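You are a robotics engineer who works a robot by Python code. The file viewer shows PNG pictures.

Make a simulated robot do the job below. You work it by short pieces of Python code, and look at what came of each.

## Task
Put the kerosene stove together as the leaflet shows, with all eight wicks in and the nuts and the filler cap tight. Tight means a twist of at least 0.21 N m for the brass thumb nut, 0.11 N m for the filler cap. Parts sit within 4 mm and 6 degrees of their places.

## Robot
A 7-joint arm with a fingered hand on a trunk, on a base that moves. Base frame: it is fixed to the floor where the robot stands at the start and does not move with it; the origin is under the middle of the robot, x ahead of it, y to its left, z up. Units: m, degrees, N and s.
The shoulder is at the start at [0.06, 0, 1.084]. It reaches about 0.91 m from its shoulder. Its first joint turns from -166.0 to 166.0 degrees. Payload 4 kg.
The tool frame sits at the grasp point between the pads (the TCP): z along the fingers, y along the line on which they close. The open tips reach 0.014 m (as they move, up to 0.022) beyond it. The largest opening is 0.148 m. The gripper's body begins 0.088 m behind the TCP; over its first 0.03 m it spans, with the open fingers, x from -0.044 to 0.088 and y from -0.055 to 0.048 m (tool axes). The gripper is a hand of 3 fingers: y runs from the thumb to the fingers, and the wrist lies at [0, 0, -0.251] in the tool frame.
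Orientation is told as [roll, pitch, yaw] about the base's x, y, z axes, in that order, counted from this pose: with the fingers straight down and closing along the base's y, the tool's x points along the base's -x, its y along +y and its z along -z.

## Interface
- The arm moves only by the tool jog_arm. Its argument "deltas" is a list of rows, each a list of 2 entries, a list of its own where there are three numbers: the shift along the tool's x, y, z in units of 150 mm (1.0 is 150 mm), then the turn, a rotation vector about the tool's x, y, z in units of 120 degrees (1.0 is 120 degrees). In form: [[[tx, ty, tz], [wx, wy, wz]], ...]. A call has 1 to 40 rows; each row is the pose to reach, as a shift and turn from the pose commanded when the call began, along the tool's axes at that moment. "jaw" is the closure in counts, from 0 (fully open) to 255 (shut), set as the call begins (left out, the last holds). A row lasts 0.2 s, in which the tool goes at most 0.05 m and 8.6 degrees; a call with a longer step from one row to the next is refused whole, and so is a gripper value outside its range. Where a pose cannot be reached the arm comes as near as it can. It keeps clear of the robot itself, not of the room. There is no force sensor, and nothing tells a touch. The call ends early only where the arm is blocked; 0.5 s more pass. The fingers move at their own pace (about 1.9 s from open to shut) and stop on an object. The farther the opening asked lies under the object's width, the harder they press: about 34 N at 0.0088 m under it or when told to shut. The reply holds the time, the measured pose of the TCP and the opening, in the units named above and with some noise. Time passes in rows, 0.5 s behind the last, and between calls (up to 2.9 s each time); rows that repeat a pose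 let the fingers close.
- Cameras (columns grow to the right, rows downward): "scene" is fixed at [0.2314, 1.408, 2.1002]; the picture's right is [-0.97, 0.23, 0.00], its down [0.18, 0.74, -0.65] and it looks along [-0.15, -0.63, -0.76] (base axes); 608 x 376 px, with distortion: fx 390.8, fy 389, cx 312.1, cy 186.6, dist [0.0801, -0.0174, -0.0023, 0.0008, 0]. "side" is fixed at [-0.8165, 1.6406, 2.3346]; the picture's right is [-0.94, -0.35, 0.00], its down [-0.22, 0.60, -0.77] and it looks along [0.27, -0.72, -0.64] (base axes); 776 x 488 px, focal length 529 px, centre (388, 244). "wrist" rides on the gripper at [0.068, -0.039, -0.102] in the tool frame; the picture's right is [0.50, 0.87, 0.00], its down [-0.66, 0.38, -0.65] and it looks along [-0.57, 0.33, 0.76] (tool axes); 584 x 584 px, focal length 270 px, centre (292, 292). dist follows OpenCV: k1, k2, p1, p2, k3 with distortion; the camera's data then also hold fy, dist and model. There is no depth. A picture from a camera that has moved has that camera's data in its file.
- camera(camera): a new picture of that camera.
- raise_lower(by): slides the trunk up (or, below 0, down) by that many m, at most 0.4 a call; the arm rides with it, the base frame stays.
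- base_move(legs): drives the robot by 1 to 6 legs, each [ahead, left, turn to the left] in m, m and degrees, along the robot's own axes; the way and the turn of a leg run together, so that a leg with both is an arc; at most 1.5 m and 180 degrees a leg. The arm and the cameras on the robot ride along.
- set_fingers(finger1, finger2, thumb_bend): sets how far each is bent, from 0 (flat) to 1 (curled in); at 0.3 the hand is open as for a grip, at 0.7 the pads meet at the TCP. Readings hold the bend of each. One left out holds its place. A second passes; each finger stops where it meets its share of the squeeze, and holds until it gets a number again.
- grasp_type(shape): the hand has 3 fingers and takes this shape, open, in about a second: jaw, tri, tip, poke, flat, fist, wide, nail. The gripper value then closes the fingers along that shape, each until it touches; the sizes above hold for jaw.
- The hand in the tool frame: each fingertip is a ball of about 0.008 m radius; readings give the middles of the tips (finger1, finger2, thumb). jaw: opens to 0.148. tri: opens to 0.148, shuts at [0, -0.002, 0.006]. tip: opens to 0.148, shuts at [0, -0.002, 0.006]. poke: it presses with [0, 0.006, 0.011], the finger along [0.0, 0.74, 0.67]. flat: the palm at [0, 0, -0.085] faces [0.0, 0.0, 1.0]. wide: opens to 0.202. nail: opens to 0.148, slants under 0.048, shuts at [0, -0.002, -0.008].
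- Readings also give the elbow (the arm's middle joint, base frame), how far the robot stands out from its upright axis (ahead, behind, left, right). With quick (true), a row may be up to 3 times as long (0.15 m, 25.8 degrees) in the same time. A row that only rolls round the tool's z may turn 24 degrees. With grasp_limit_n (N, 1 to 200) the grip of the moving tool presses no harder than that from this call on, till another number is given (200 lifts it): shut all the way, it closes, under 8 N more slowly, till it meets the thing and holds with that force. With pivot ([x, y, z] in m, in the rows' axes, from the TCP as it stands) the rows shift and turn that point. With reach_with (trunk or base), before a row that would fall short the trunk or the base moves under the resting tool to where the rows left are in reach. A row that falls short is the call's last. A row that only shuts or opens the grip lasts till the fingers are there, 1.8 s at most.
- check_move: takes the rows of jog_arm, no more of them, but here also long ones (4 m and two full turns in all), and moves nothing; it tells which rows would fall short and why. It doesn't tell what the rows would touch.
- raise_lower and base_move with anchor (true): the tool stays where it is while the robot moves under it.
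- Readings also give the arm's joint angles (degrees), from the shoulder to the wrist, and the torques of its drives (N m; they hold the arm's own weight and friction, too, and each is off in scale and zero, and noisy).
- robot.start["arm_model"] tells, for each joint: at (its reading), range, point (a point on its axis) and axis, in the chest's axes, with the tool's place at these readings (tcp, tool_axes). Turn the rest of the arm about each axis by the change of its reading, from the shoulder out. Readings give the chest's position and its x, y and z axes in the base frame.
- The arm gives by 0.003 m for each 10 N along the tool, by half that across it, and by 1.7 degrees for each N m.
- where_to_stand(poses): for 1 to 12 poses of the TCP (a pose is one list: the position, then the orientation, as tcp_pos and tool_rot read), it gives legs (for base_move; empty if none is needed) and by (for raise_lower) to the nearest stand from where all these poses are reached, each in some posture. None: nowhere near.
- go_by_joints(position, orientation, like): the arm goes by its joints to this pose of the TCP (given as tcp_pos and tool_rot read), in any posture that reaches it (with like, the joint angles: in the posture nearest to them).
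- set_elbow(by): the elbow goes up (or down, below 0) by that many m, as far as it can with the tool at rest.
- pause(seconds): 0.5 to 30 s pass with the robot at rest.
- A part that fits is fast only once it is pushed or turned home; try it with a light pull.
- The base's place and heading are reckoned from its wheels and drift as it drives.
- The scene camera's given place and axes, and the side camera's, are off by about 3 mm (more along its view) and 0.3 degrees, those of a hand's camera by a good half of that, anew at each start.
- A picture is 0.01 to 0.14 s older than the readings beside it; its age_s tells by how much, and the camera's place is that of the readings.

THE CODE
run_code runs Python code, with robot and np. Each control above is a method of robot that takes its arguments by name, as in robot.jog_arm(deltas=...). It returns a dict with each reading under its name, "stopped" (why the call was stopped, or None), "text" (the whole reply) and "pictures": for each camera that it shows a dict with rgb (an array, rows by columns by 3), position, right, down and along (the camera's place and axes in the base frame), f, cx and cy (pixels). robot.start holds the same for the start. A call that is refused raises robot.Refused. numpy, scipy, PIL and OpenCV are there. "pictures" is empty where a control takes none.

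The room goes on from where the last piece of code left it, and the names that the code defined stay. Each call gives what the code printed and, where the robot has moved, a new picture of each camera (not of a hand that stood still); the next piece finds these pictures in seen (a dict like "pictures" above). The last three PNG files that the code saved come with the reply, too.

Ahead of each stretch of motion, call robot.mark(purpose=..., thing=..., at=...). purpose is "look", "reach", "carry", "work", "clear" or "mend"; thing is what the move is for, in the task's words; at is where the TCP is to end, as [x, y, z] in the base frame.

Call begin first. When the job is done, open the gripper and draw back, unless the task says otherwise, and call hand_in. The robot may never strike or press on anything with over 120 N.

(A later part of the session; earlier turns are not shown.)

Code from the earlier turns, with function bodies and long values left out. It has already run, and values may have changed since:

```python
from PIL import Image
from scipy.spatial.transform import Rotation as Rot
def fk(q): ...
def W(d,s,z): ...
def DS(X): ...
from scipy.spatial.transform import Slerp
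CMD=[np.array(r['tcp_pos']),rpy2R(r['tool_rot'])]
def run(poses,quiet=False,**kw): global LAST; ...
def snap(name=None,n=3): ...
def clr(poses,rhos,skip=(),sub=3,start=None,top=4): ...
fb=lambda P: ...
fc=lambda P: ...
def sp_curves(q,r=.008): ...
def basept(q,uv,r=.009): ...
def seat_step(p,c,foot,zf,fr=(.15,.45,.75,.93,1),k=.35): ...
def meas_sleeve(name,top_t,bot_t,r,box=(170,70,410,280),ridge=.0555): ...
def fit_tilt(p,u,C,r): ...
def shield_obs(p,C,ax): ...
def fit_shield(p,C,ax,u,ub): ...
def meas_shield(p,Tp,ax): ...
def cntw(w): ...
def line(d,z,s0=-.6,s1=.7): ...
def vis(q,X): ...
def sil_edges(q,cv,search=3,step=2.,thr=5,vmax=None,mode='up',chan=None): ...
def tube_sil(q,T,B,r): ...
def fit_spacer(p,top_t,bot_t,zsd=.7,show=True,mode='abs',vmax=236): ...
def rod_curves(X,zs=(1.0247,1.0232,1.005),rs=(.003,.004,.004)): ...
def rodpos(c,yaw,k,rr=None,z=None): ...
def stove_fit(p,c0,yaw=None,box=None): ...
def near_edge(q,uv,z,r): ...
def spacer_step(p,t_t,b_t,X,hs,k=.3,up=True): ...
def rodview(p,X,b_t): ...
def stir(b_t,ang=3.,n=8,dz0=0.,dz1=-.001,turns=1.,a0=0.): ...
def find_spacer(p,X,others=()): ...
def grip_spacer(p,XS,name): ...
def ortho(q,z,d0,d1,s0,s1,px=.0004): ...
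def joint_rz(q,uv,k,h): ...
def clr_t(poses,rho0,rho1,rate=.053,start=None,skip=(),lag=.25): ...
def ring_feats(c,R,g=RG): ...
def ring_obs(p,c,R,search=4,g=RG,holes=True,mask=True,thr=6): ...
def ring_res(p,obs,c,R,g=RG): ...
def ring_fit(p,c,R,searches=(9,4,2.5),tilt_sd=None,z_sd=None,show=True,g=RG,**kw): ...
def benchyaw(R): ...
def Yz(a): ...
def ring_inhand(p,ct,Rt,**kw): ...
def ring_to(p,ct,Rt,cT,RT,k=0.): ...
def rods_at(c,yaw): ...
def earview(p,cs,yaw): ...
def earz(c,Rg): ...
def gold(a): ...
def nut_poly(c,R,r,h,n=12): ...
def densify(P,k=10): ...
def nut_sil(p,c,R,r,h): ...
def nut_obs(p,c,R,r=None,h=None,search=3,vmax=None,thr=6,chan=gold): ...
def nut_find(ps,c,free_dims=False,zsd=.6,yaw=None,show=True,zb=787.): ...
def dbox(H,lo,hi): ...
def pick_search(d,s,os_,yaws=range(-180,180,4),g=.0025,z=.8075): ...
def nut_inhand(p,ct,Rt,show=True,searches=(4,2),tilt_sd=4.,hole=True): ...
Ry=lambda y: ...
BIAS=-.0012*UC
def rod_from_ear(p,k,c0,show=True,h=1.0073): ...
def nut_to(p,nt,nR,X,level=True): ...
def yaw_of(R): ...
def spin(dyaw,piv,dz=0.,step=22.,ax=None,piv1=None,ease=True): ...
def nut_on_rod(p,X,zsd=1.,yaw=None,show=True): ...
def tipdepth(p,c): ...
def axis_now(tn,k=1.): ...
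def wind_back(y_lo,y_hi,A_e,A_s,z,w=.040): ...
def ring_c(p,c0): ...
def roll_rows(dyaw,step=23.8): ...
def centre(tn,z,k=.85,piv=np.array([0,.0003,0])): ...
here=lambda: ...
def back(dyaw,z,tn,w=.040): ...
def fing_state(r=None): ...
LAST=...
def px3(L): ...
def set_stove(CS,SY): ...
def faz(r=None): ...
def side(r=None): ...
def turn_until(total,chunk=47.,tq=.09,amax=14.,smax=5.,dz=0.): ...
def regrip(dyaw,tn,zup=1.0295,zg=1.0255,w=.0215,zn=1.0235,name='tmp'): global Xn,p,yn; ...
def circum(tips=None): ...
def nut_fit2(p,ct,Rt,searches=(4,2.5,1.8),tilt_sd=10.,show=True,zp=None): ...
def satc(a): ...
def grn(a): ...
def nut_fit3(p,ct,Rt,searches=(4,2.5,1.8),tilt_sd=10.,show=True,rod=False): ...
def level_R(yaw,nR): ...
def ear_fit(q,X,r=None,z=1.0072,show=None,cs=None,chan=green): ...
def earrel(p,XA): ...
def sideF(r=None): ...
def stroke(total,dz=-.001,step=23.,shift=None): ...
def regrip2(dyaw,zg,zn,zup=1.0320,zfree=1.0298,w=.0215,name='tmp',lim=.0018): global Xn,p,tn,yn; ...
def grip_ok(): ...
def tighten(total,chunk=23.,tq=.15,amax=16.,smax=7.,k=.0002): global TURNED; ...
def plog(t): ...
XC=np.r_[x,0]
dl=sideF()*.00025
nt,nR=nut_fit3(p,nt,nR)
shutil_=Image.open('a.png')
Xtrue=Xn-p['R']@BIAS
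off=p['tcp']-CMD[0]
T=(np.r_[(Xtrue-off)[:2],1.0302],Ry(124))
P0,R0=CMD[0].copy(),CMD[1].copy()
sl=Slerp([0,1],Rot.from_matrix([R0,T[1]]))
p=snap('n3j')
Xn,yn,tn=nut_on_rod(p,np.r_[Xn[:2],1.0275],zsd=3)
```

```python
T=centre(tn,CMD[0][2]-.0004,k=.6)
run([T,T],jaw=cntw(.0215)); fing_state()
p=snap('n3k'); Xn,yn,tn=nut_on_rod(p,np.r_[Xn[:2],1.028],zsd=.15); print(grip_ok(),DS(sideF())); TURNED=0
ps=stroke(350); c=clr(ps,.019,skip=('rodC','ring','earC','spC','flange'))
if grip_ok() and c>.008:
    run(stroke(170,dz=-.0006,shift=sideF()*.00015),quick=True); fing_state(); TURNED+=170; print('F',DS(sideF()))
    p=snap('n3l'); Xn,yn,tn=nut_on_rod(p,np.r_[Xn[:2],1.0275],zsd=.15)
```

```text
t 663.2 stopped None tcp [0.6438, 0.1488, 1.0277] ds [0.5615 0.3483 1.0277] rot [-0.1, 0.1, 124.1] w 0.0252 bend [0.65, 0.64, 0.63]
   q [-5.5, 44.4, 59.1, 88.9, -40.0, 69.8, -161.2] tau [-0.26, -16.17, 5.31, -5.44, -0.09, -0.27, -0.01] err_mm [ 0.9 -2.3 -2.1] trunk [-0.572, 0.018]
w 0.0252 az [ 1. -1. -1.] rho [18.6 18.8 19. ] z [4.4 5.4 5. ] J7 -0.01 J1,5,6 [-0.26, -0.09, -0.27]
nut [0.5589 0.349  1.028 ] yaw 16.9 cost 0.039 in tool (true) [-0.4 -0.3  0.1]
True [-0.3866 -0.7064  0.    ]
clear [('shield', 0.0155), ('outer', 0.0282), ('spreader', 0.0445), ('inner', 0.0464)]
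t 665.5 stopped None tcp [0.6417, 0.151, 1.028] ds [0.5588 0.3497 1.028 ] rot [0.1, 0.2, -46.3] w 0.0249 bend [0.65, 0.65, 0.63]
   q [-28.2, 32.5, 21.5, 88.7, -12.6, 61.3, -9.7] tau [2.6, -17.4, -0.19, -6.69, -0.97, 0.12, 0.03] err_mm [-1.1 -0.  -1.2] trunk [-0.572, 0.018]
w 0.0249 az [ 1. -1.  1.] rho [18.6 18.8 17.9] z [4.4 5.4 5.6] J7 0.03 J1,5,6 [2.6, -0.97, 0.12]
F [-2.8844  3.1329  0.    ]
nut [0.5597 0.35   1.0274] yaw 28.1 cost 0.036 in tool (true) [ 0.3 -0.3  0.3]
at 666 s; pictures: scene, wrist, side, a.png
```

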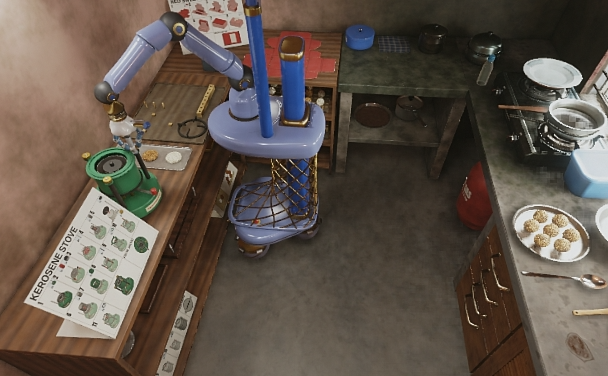

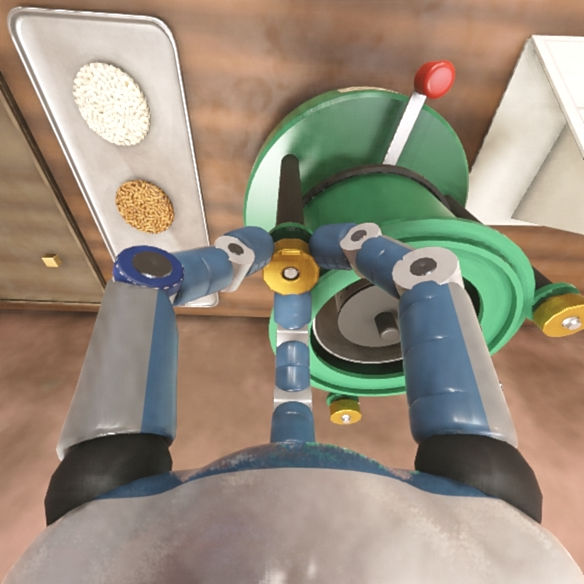

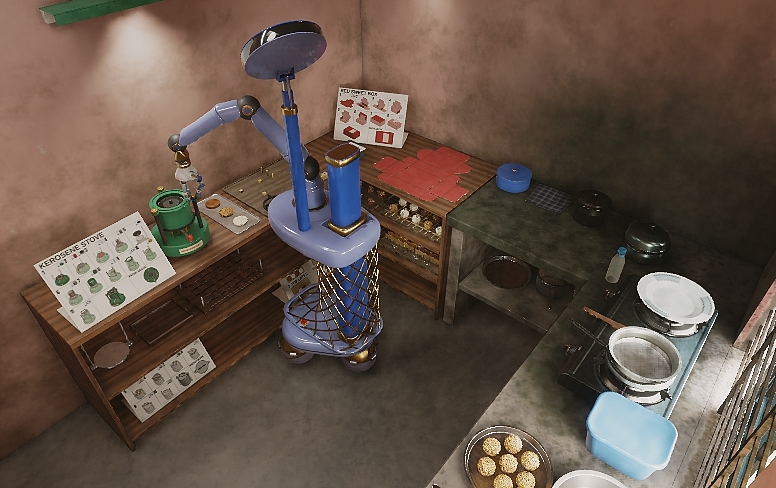

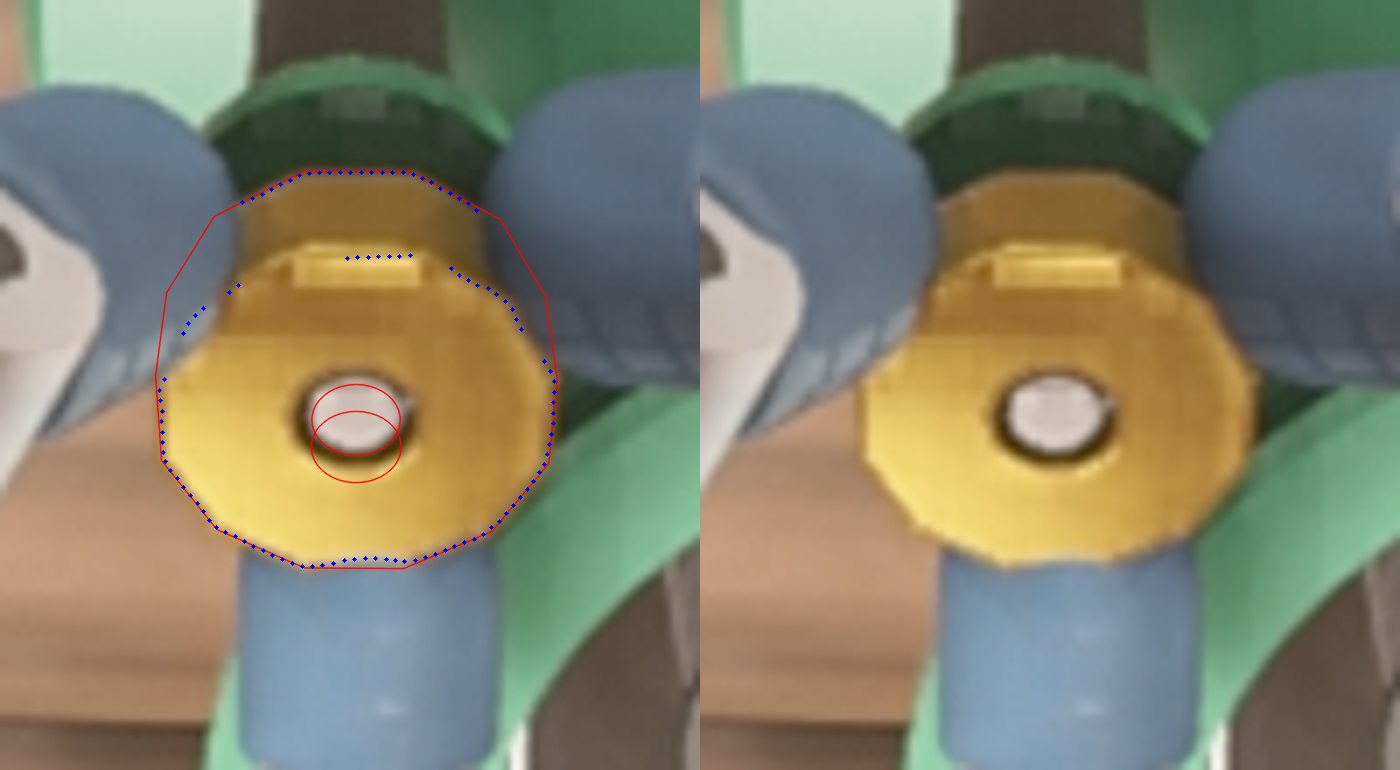

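```python
F=sideF(); ps=stroke(192,dz=-.0005); n=len(ps)
ps=[(P+F*.00018*(1-.75*i/(n-1)),R) for i,(P,R) in enumerate(ps)]
run(ps,quick=True); fing_state(); TURNED+=192; print('F',DS(sideF()))
p=snap('n3m'); Xn,yn,tn=nut_on_rod(p,np.r_[Xn[:2],1.027],zsd=.15); Image.open('a.png').save('b.png')
if LAST['joint torques'][6]<.1 and not LAST['stopped']:
    regrip2(360,1.0278,1.027,name='n3n',zup=1.0315); print(grip_ok())
```

```text
t 668.0 stopped None tcp [0.6418, 0.1502, 1.0275] ds [0.5592 0.349  1.0275] rot [0.0, -0.2, 121.8] w 0.0251 bend [0.65, 0.64, 0.63]
   q [-57.4, 32.4, -20.1, 88.5, 12.2, 61.3, 163.9] tau [-1.37, -17.62, -0.25, -8.1, 0.57, -0.45, 0.03] err_mm [-0.9 -1.  -1.2] trunk [-0.572, 0.018]
w 0.0251 az [ 1. -1.  1.] rho [17.  19.7 17.9] z [5.3 5.2 5.6] J7 0.03 J1,5,6 [-1.37, 0.57, -0.45]
F [ 0.3485 -3.1357  0.    ]
nut [0.558  0.3494 1.027 ] yaw 14.7 cost 0.034 in tool (true) [-0.7  0.2  0.8]
q7 -159.9 z 1.0301 w 0.0408 az [-0. -1.  0.] rho [28.2 28.8 28.3] z [5.4 6.6 5.9] J7 0.04 J1,5,6 [-0.44, 0.08, 0.02]
nut [0.5584 0.3492 1.027 ] yaw 15.8 cost 0.033 in tool (true) [-1.  -0.3  2.7]
z 1.0271 J2 -13.57 w 0.0248 az [-0. -1.  0.] rho [19.3 19.9 22.7] z [6.6 5.7 7. ] J7 -0.06 J1,5,6 [0.04, 0.22, 0.05]
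F [1.2 0.1 0. ]
nut [0.5588 0.3491 1.027 ] yaw 14.9 cost 0.042 in tool (true) [ 0.4 -0.5  1. ]
False
at 673 s; pictures: scene, wrist, side, b.png, a.png
```

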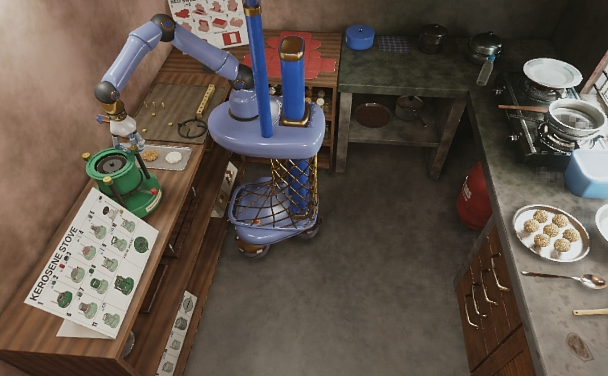

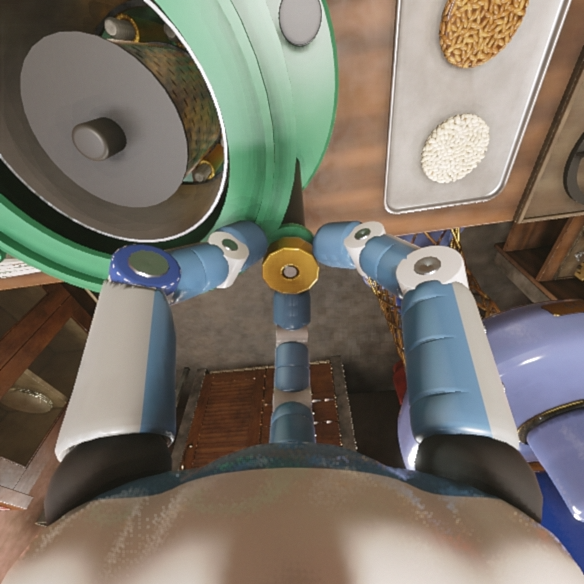

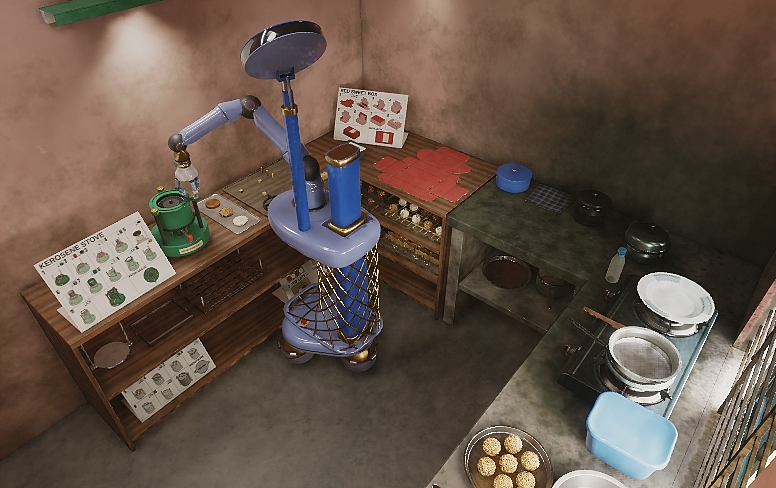

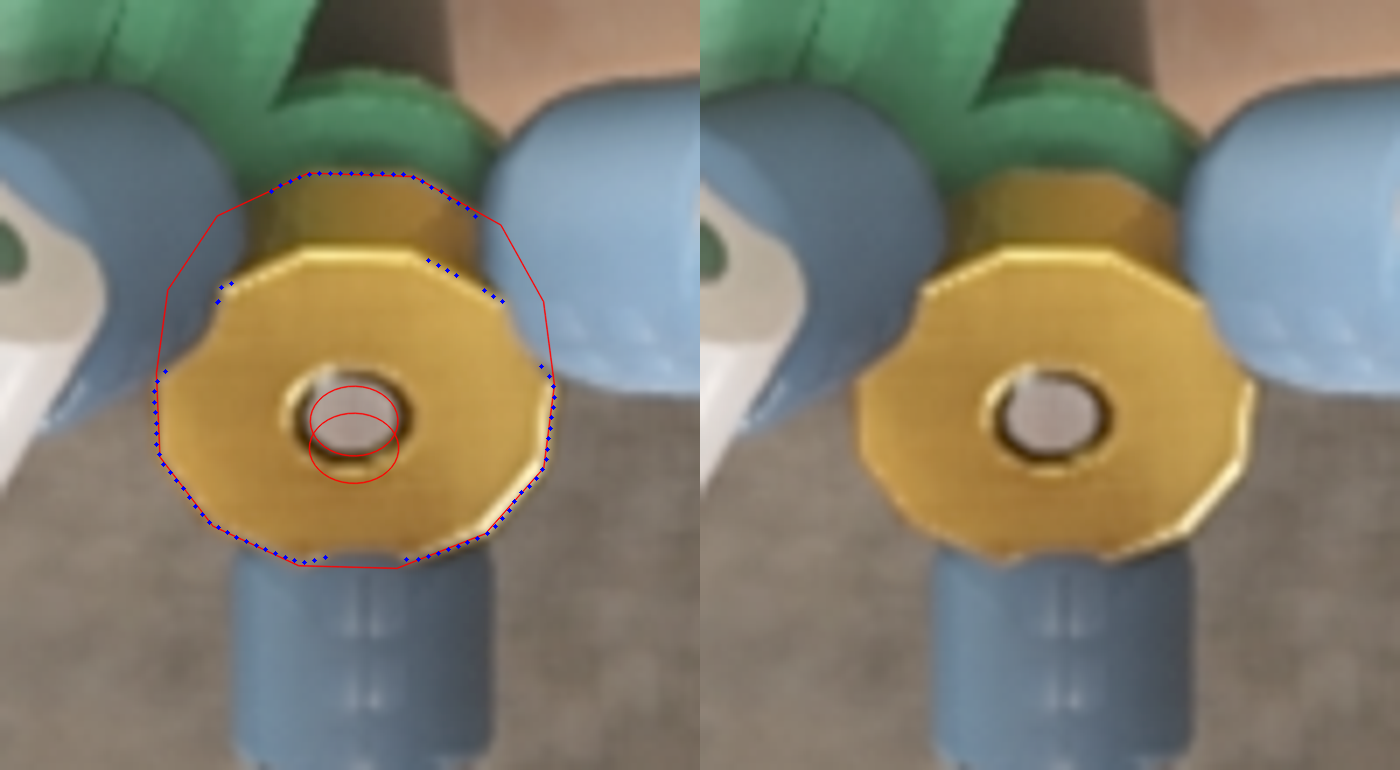

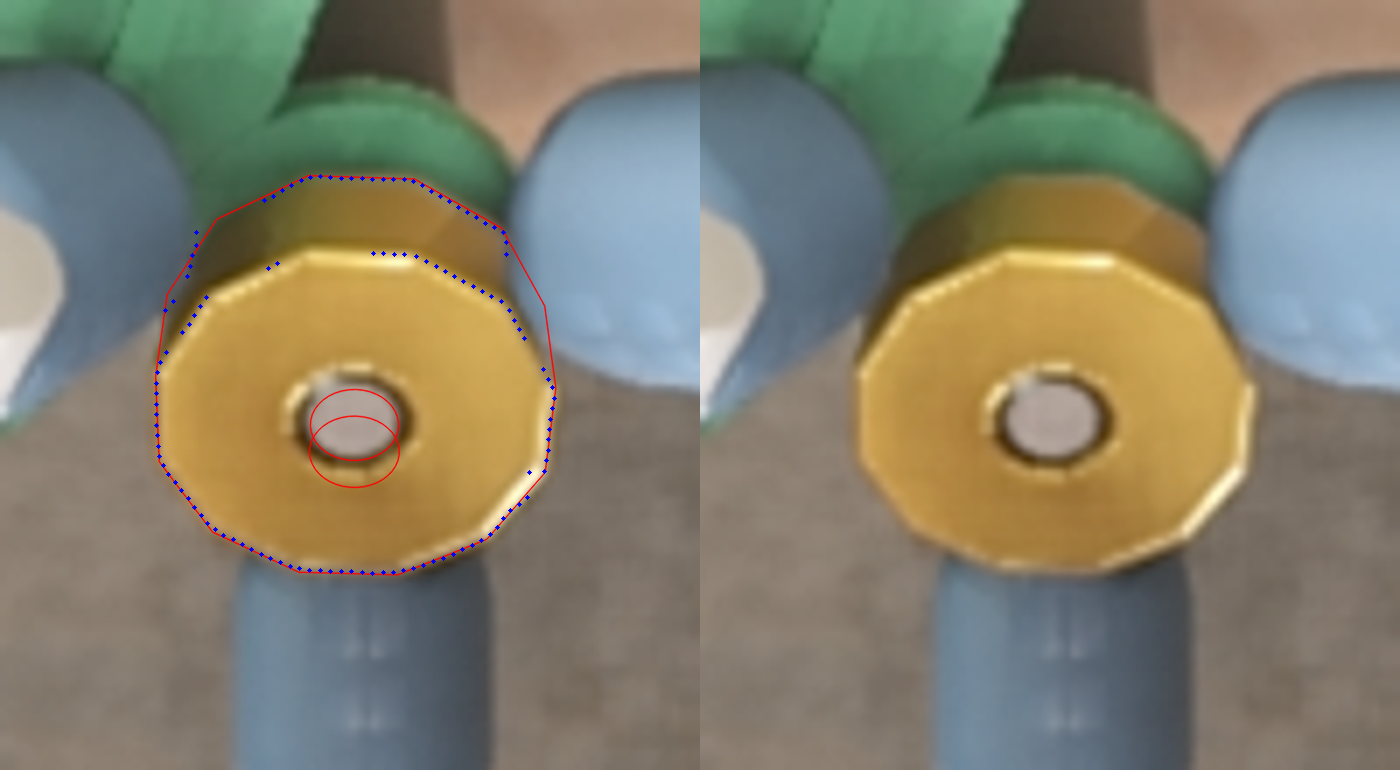

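```python
run([(CMD[0]+[0,0,.001],Yz(-6)@CMD[1])]); fing_state(); TURNED+=6
p=snap('n3o'); Xn,yn,tn=nut_on_rod(p,np.r_[Xn[:2],1.027],zsd=.15); print(grip_ok())
def bump(ps,v,frac=1.):
    n=len(ps); return [(P+v*np.sin(np.pi*frac*(i+1)/n),R) for i,(P,R) in enumerate(ps)]
if grip_ok():
    run(bump(stroke(354,dz=-.0012),W(-.0005,.0006,0)),quick=True); fing_state(); TURNED+=354; print('F',DS(sideF()))
    p=snap('n3p'); Xn,yn,tn=nut_on_rod(p,np.r_[Xn[:2],1.026],zsd=.15)
```

```text
t 673.7 stopped None tcp [0.6424, 0.1501, 1.0269] ds [0.5598 0.3491 1.0269] rot [-0.2, 0.2, 115.8] w 0.0238 bend [0.66, 0.66, 0.64]
   q [-6.8, 43.0, 56.7, 89.0, -37.9, 68.7, -154.0] tau [-0.61, -15.16, 4.86, -4.42, 0.41, 0.43, -0.03] err_mm [-0.2 -1.1 -1.9] trunk [-0.572, 0.018]
w 0.0238 az [-0. -4. -0.] rho [16.3 17.  19. ] z [4.7 5.1 5.4] J7 -0.03 J1,5,6 [-0.61, 0.41, 0.43]
nut [0.5581 0.3491 1.027 ] yaw 11.3 cost 0.021 in tool (true) [ 0.3 -0.1  1.3]
True
t 677.6 stopped None tcp [0.6422, 0.1497, 1.0279] ds [0.5597 0.3487 1.0279] rot [-0.1, -0.1, 121.5] w 0.0241 bend [0.66, 0.66, 0.63]
   q [-56.7, 32.1, -19.0, 88.8, 11.5, 61.0, 164.5] tau [-0.51, -16.21, -1.26, -6.77, 0.03, -0.18, 0.03] err_mm [-0.4 -1.5  0.3] trunk [-0.572, 0.018]
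w 0.0241 az [-0. -0. -0.] rho [16.6 16.5 19. ] z [3.8 4.8 5.4] J7 0.03 J1,5,6 [-0.51, 0.03, -0.18]
F [-0.1049 -0.5883  0.    ]
nut [0.5584 0.3485 1.026 ] yaw 17.1 cost 0.028 in tool (true) [-0.1 -0.1  1.8]
at 678 s; pictures: scene, wrist, side, a.png
```

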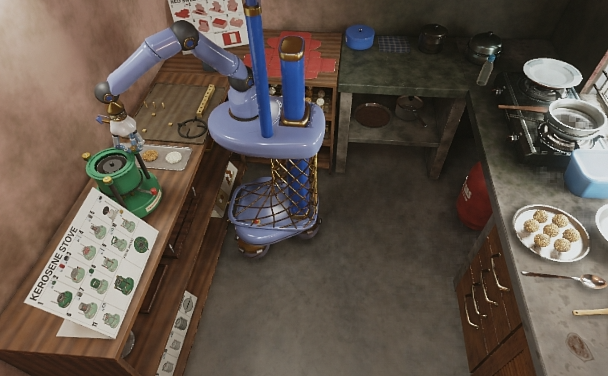

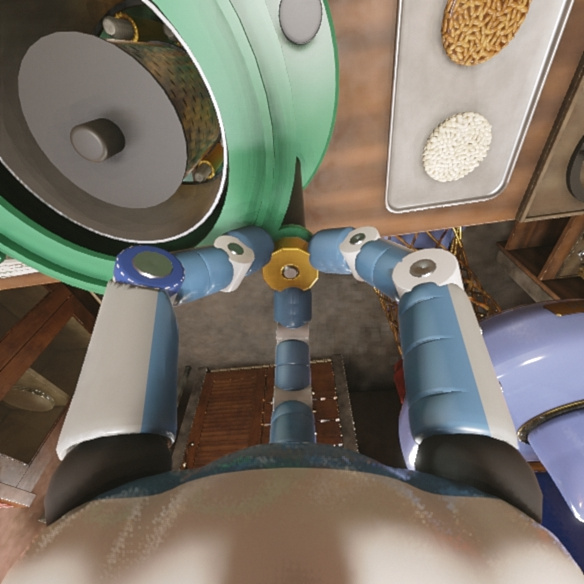

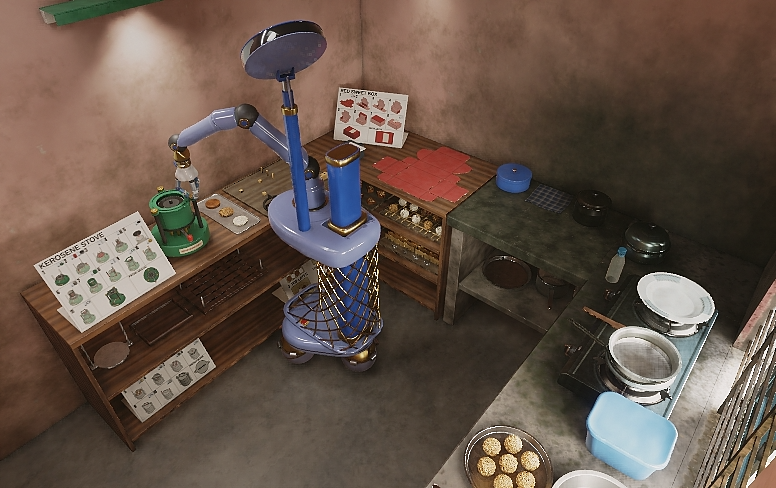

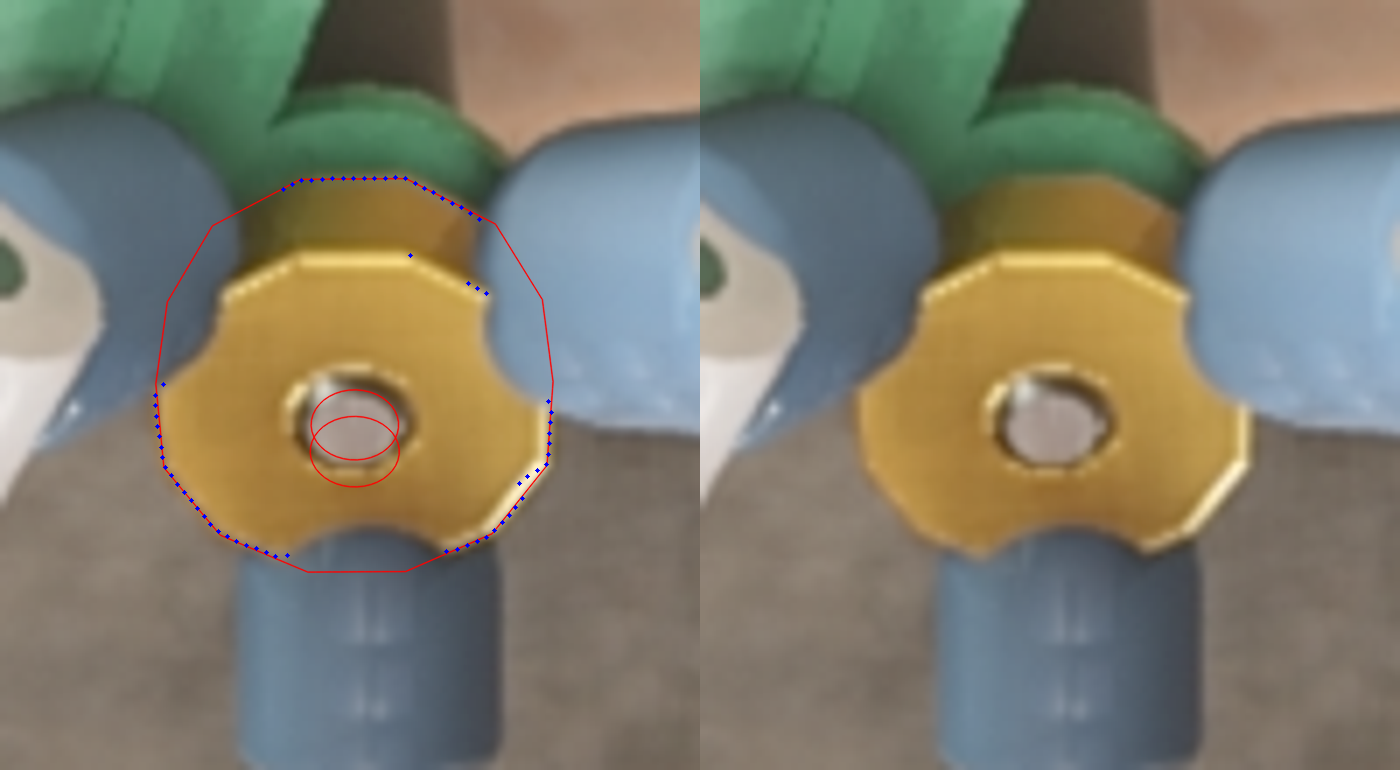

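```python
regrip2(315,1.0265,1.026,name='n3q',zup=1.0315,zfree=1.028); print(grip_ok())
if grip_ok():
    run(bump(stroke(315,dz=-.0007),W(-.0005,.0006,0)),quick=True); fing_state(); TURNED+=315; print('F',DS(sideF()))
    p=snap('n3r'); Xn,yn,tn=nut_on_rod(p,np.r_[Xn[:2],1.0251],zsd=.15)
```

```text
q7 -120.2 z 1.0271 w 0.0402 az [-2. -0.  0.] rho [27.  28.  28.3] z [6.7 6.1 5.7] J7 -0.05 J1,5,6 [-1.38, 0.2, -0.5]
nut [0.5584 0.3498 1.0259] yaw 16.8 cost 0.035 in tool (true) [-1.4  0.4  1.3]
z 1.0264 J2 -15.17 w 0.0234 az [ 2.  0. -2.] rho [21.4 20.3 19.5] z [5.  5.4 6.2] J7 -0.03 J1,5,6 [-0.37, 0.22, 0.08]
F [1.3 0.1 0. ]
nut [0.5589 0.3499 1.0259] yaw 16.7 cost 0.04 in tool (true) [ 0.7 -0.   0.4]
True
t 686.4 stopped None tcp [0.6426, 0.1522, 1.0262] ds [0.5593 0.3512 1.0262] rot [0.1, -0.1, 121.8] w 0.0222 bend [0.65, 0.66, 0.65]
   q [-58.5, 32.7, -21.4, 88.6, 13.0, 61.2, 163.5] tau [0.64, -15.3, -2.22, -5.74, -0.46, 0.1, -0.01] err_mm [-0.1  0.3 -0.4] trunk [-0.572, 0.018]
w 0.0222 az [-3.  5.  0.] rho [18.3 16.8 16.6] z [4.9 3.3 4.8] J7 -0.01 J1,5,6 [0.64, -0.46, 0.1]
F [-0.4478  1.8601  0.    ]
nut [0.5586 0.349  1.0251] yaw 15.7 cost 0.034 in tool (true) [1.7 0.8 0.9]
at 686 s; pictures: scene, wrist, side, a.png
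```

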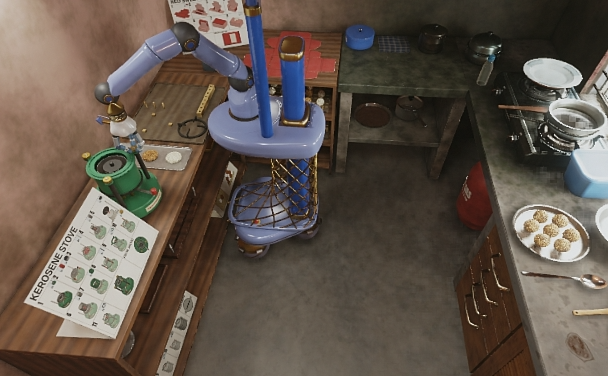

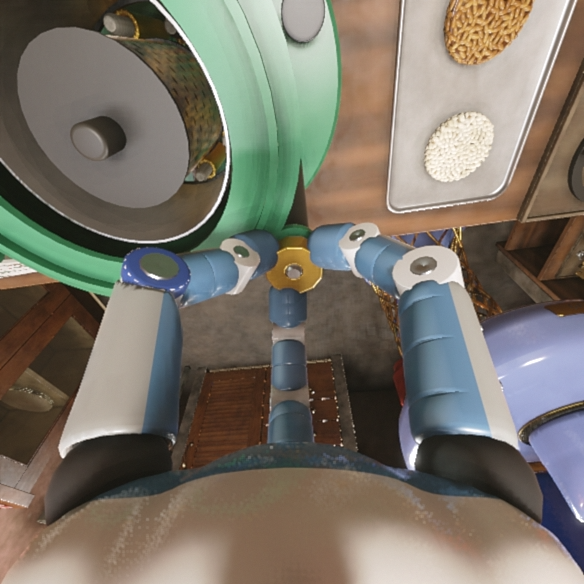

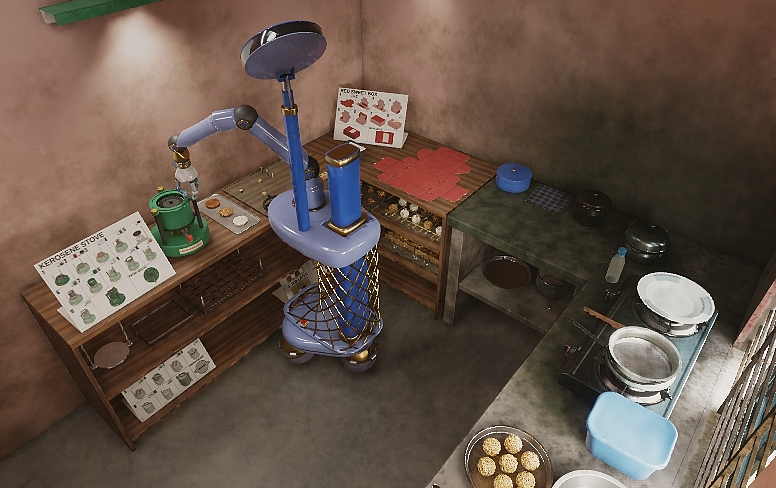

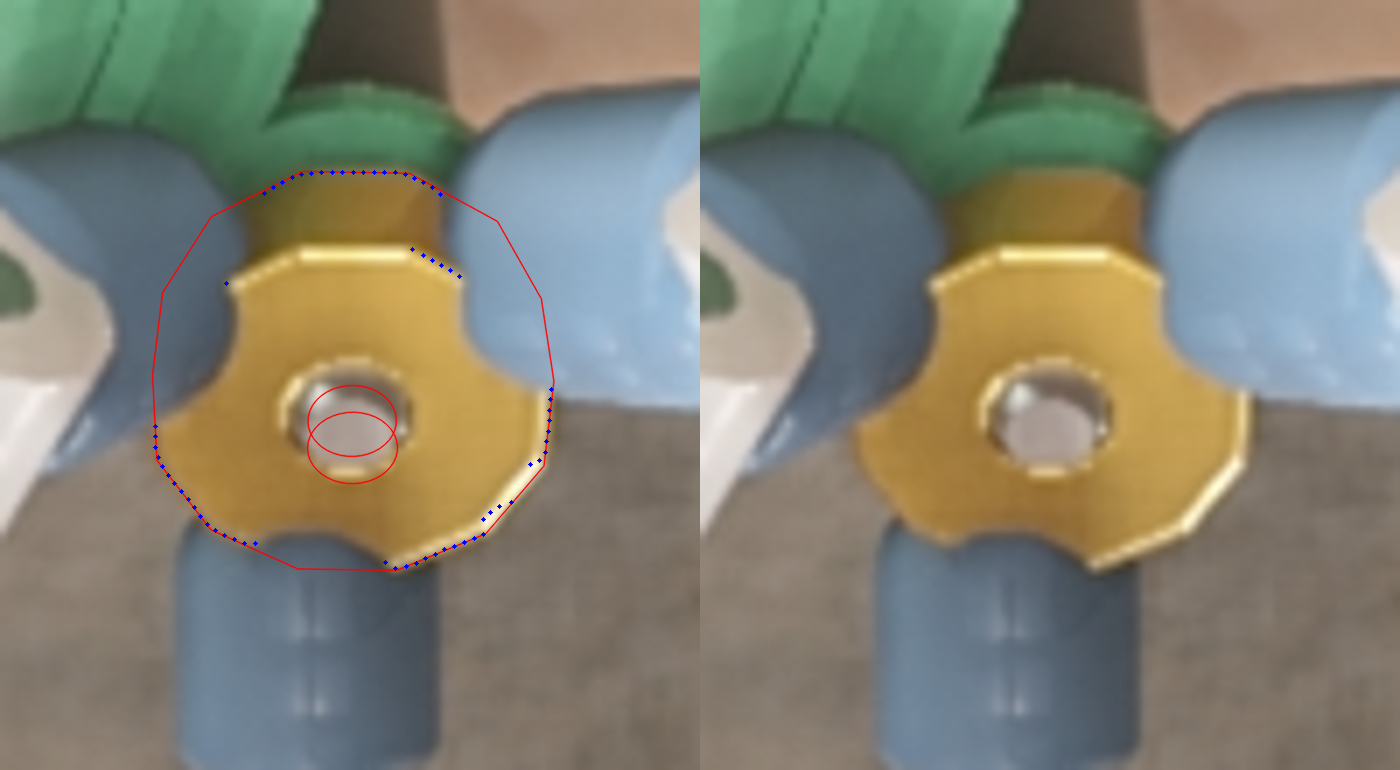

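```python
regrip2(308,1.0255,1.0251,name='n3s',zup=1.0315,zfree=1.0275); print(grip_ok())
if grip_ok():
    run(bump(stroke(310,dz=-.0005),W(-.0005,.0006,0)),quick=True); fing_state(); TURNED+=310; print('F',DS(sideF()))
    p=snap('n3t'); Xn,yn,tn=nut_on_rod(p,np.r_[Xn[:2],1.0242],zsd=.15); print(TURNED)
```

```text
q7 -114.1 z 1.0273 w 0.0412 az [1. 0. 0.] rho [28.2 27.6 27.3] z [5.9 6.2 6.8] J7 0.02 J1,5,6 [0.04, 0.03, -0.12]
nut [0.5584 0.3503 1.025 ] yaw 15.3 cost 0.045 in tool (true) [ 1.8 -0.1  1.8]
nut [0.5592 0.3504 1.025 ] yaw 15.2 cost 0.043 in tool (true) [-0.2  0.1  1.4]
z 1.0245 J2 -15.98 w 0.0258 az [0. 2. 0.] rho [18.4 19.9 18.4] z [4.7 5.1 4.9] J7 -0.02 J1,5,6 [0.35, -0.05, 0.36]
F [0.7 1.5 0. ]
nut [0.5587 0.3496 1.0251] yaw 15.5 cost 0.046 in tool (true) [ 0.9  0.1 -0.8]
True
t 696.3 stopped None tcp [0.6427, 0.1514, 1.0248] ds [0.5596 0.3504 1.0248] rot [0.0, -0.1, 119.9] w 0.025 bend [0.67, 0.66, 0.64]
   q [-58.7, 32.8, -21.9, 88.7, 13.4, 61.1, 164.9] tau [0.96, -17.55, -2.58, -7.09, -0.5, 0.09, -0.03] err_mm [ 0.   0.4 -0.8] trunk [-0.572, 0.018]
w 0.025 az [-5. -1.  1.] rho [15.5 16.  16. ] z [4.1 4.  4.2] J7 -0.03 J1,5,6 [0.96, -0.5, 0.09]
F [-0.5921  2.0232  0.    ]
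nut [0.5591 0.349  1.0242] yaw 9.4 cost 0.016 in tool (true) [1.  0.7 0. ]
1347
at 696 s; pictures: scene, wrist, side, a.png
```

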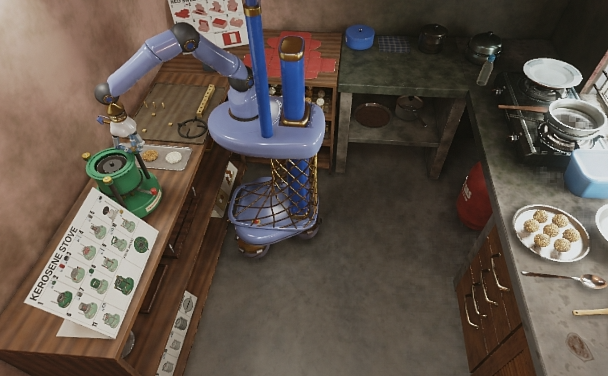

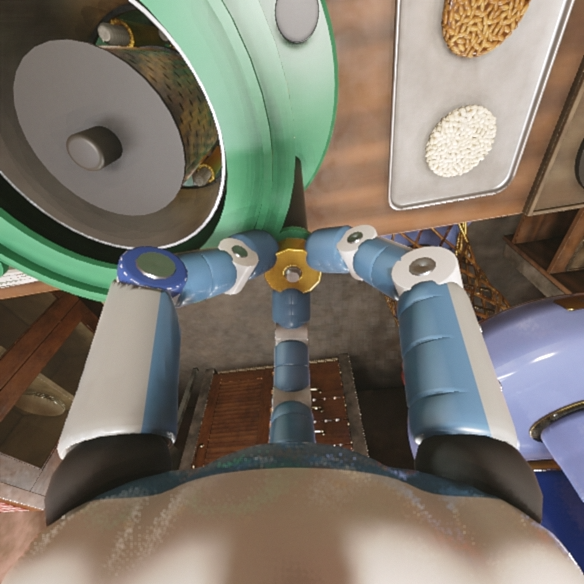

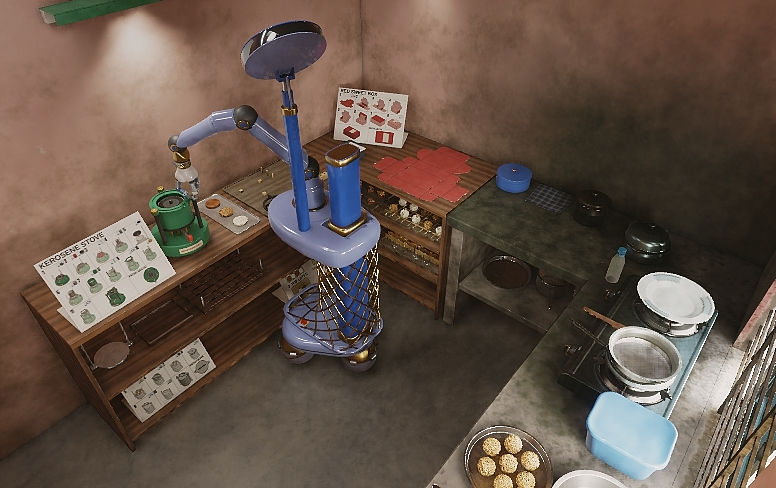

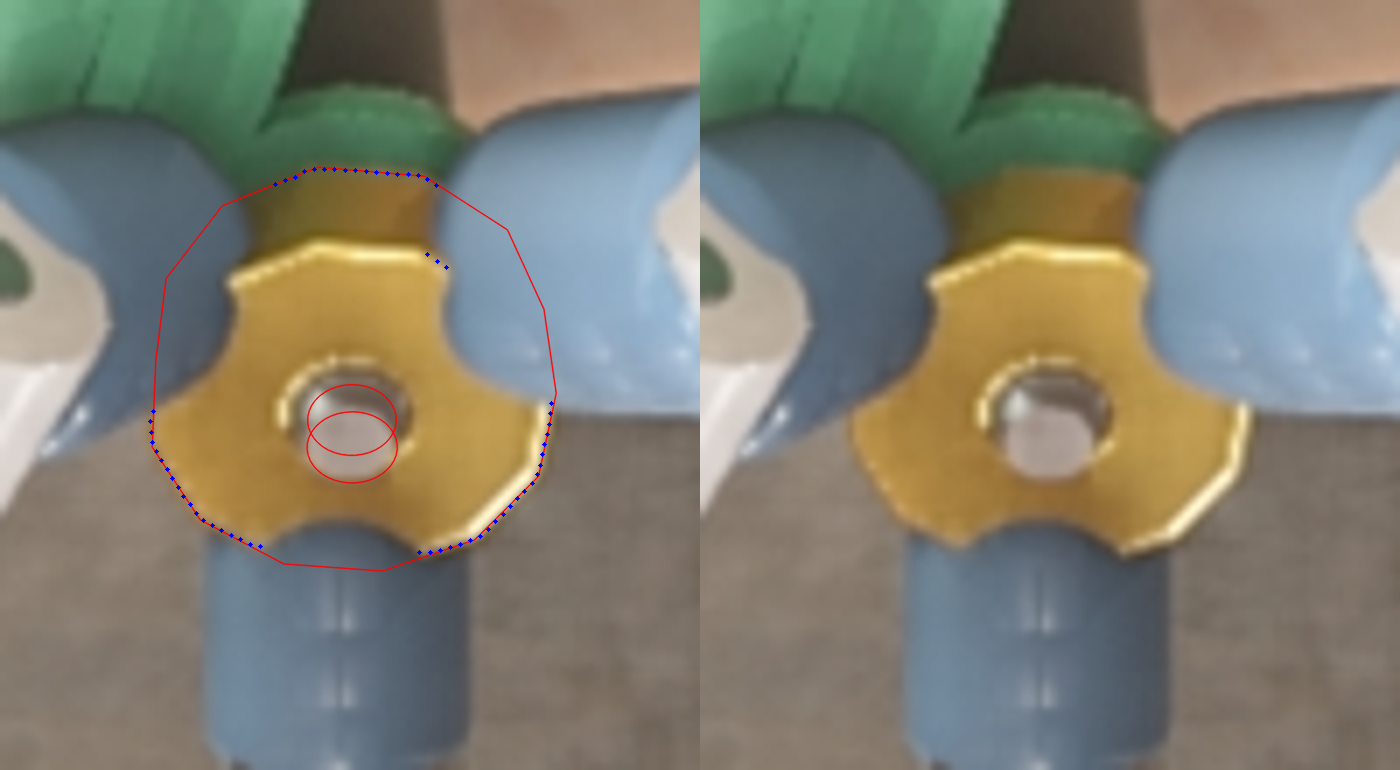

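```python
regrip2(310,1.0246,1.0242,name='n3u',zup=1.0315,zfree=1.0265,w=.021); print(grip_ok())
if grip_ok():
    run(bump(stroke(150,dz=-.0003),W(-.0005,.0006,0),frac=.5),quick=True); fing_state(); TURNED+=150; print('F',DS(sideF()))
    if LAST['joint torques'][6]<.09 and np.abs(faz()).max()<10: tighten(90,45,tq=.09,amax=10)
    p=snap('n3v'); Xn,yn,tn=nut_on_rod(p,np.r_[Xn[:2],1.0235],zsd=.15); print(TURNED)
```

```text
q7 -114.1 z 1.0254 w 0.0422 az [ 1. -2. -0.] rho [27.5 28.  28.4] z [6.4 5.9 5.3] J7 0.01 J1,5,6 [-0.38, -0.05, -0.09]
nut [0.5591 0.3494 1.0241] yaw 26.5 cost 0.056 in tool (true) [0.6 0.6 1.4]
z 1.0256 J2 -14.35 w 0.0287 az [ 0. -2.  0.] rho [19.8 22.5 21.2] z [4.9 5.  4.4] J7 -0.03 J1,5,6 [0.16, 0.03, 0.01]
F [0.4 0.2 0. ]
nut [0.5595 0.3496 1.0241] yaw 25.4 cost 0.048 in tool (true) [ 0.1 -0.7  1.2]
False
at 702 s; pictures: scene, wrist, side, a.png
```

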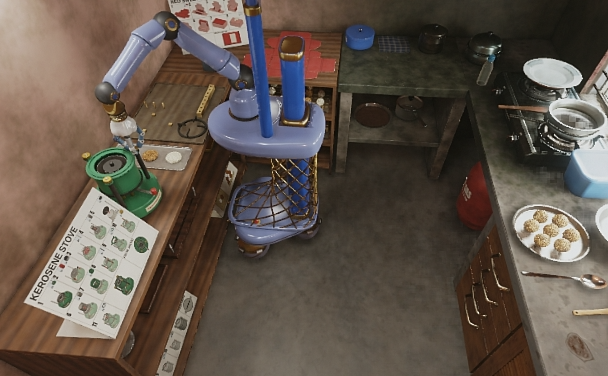

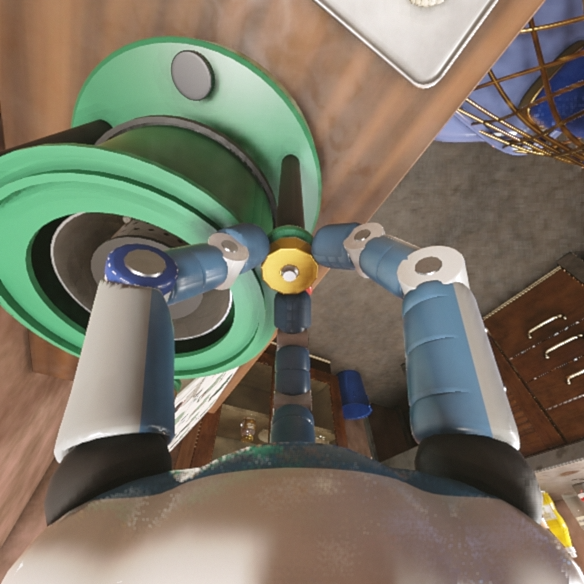

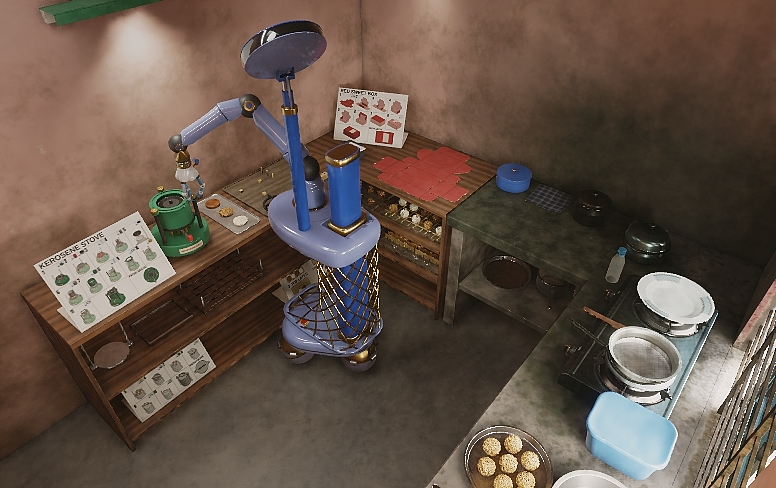

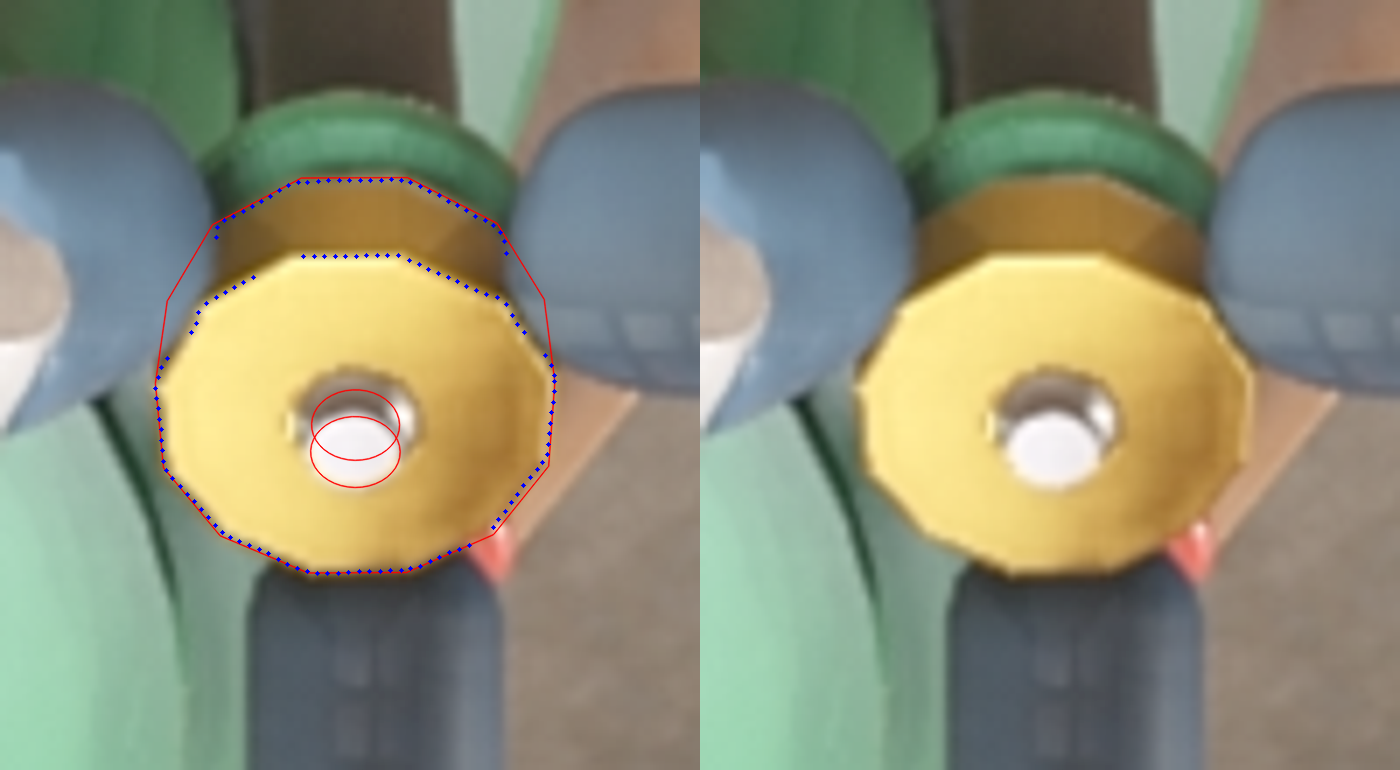

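```python
run([(CMD[0]+[0,0,-.001],Yz(-5)@CMD[1])]); fing_state(); TURNED+=5
if np.abs(faz()).max()<9:
    run(bump(stroke(110,dz=-.0002),W(-.0005,.0006,0),frac=.4),quick=True); fing_state(); TURNED+=110; print('F',DS(sideF()))
    if LAST['joint torques'][6]<.09 and np.abs(faz()).max()<10: tighten(120,40,tq=.09,amax=10)
p=snap('n3v'); Xn,yn,tn=nut_on_rod(p,np.r_[Xn[:2],1.0232],zsd=.15); print(TURNED,yaw_of(CMD[1]))
```

```text
t 702.7 stopped None tcp [0.6417, 0.1484, 1.0236] ds [0.5596 0.3473 1.0236] rot [0.0, -0.1, 65.0] w 0.03 bend [0.67, 0.65, 0.62]
   q [-13.2, 38.3, 44.6, 89.3, -28.8, 64.4, -109.3] tau [-0.47, -16.45, 3.65, -6.09, 0.05, -0.24, 0.05] err_mm [-0.7 -2.8 -0.9] trunk [-0.572, 0.018]
w 0.03 az [ 2. -8. -2.] rho [15.6 18.2 18. ] z [3.3 4.1 4.3] J7 0.05 J1,5,6 [-0.47, 0.05, -0.24]
t 704.4 stopped None tcp [0.6433, 0.1517, 1.0238] ds [0.5601 0.3509 1.0238] rot [0.1, -0.1, -45.1] w 0.0286 bend [0.68, 0.67, 0.63]
   q [-29.3, 32.5, 20.0, 89.2, -12.2, 60.2, -11.2] tau [1.28, -16.6, 0.01, -4.63, -0.31, 1.06, 0.04] err_mm [ 1.2 -0.2 -0.5] trunk [-0.572, 0.018]
w 0.0286 az [-1. -9.  1.] rho [14.8 15.3 16.9] z [2.8 2.8 2.5] J7 0.04 J1,5,6 [1.28, -0.31, 1.06]
F [1.7107 4.2654 0.    ]
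1502 q7 25.0 z 1.0243 J2 -16.45 F [ 2.9 -0.2] w 0.0276 az [-5. -9.  0.] rho [15.1 15.3 18.3] z [3.2 2.8 4.1] J7 0.11 J1,5,6 [-0.76, 0.47, 0.38]
nut [0.5601 0.3504 1.0232] yaw 25.3 cost 0.051 in tool (true) [ 1.  -1.5  0.9]
1502 -85.00000000000004
at 705 s; pictures: scene, wrist, side, a.png
```

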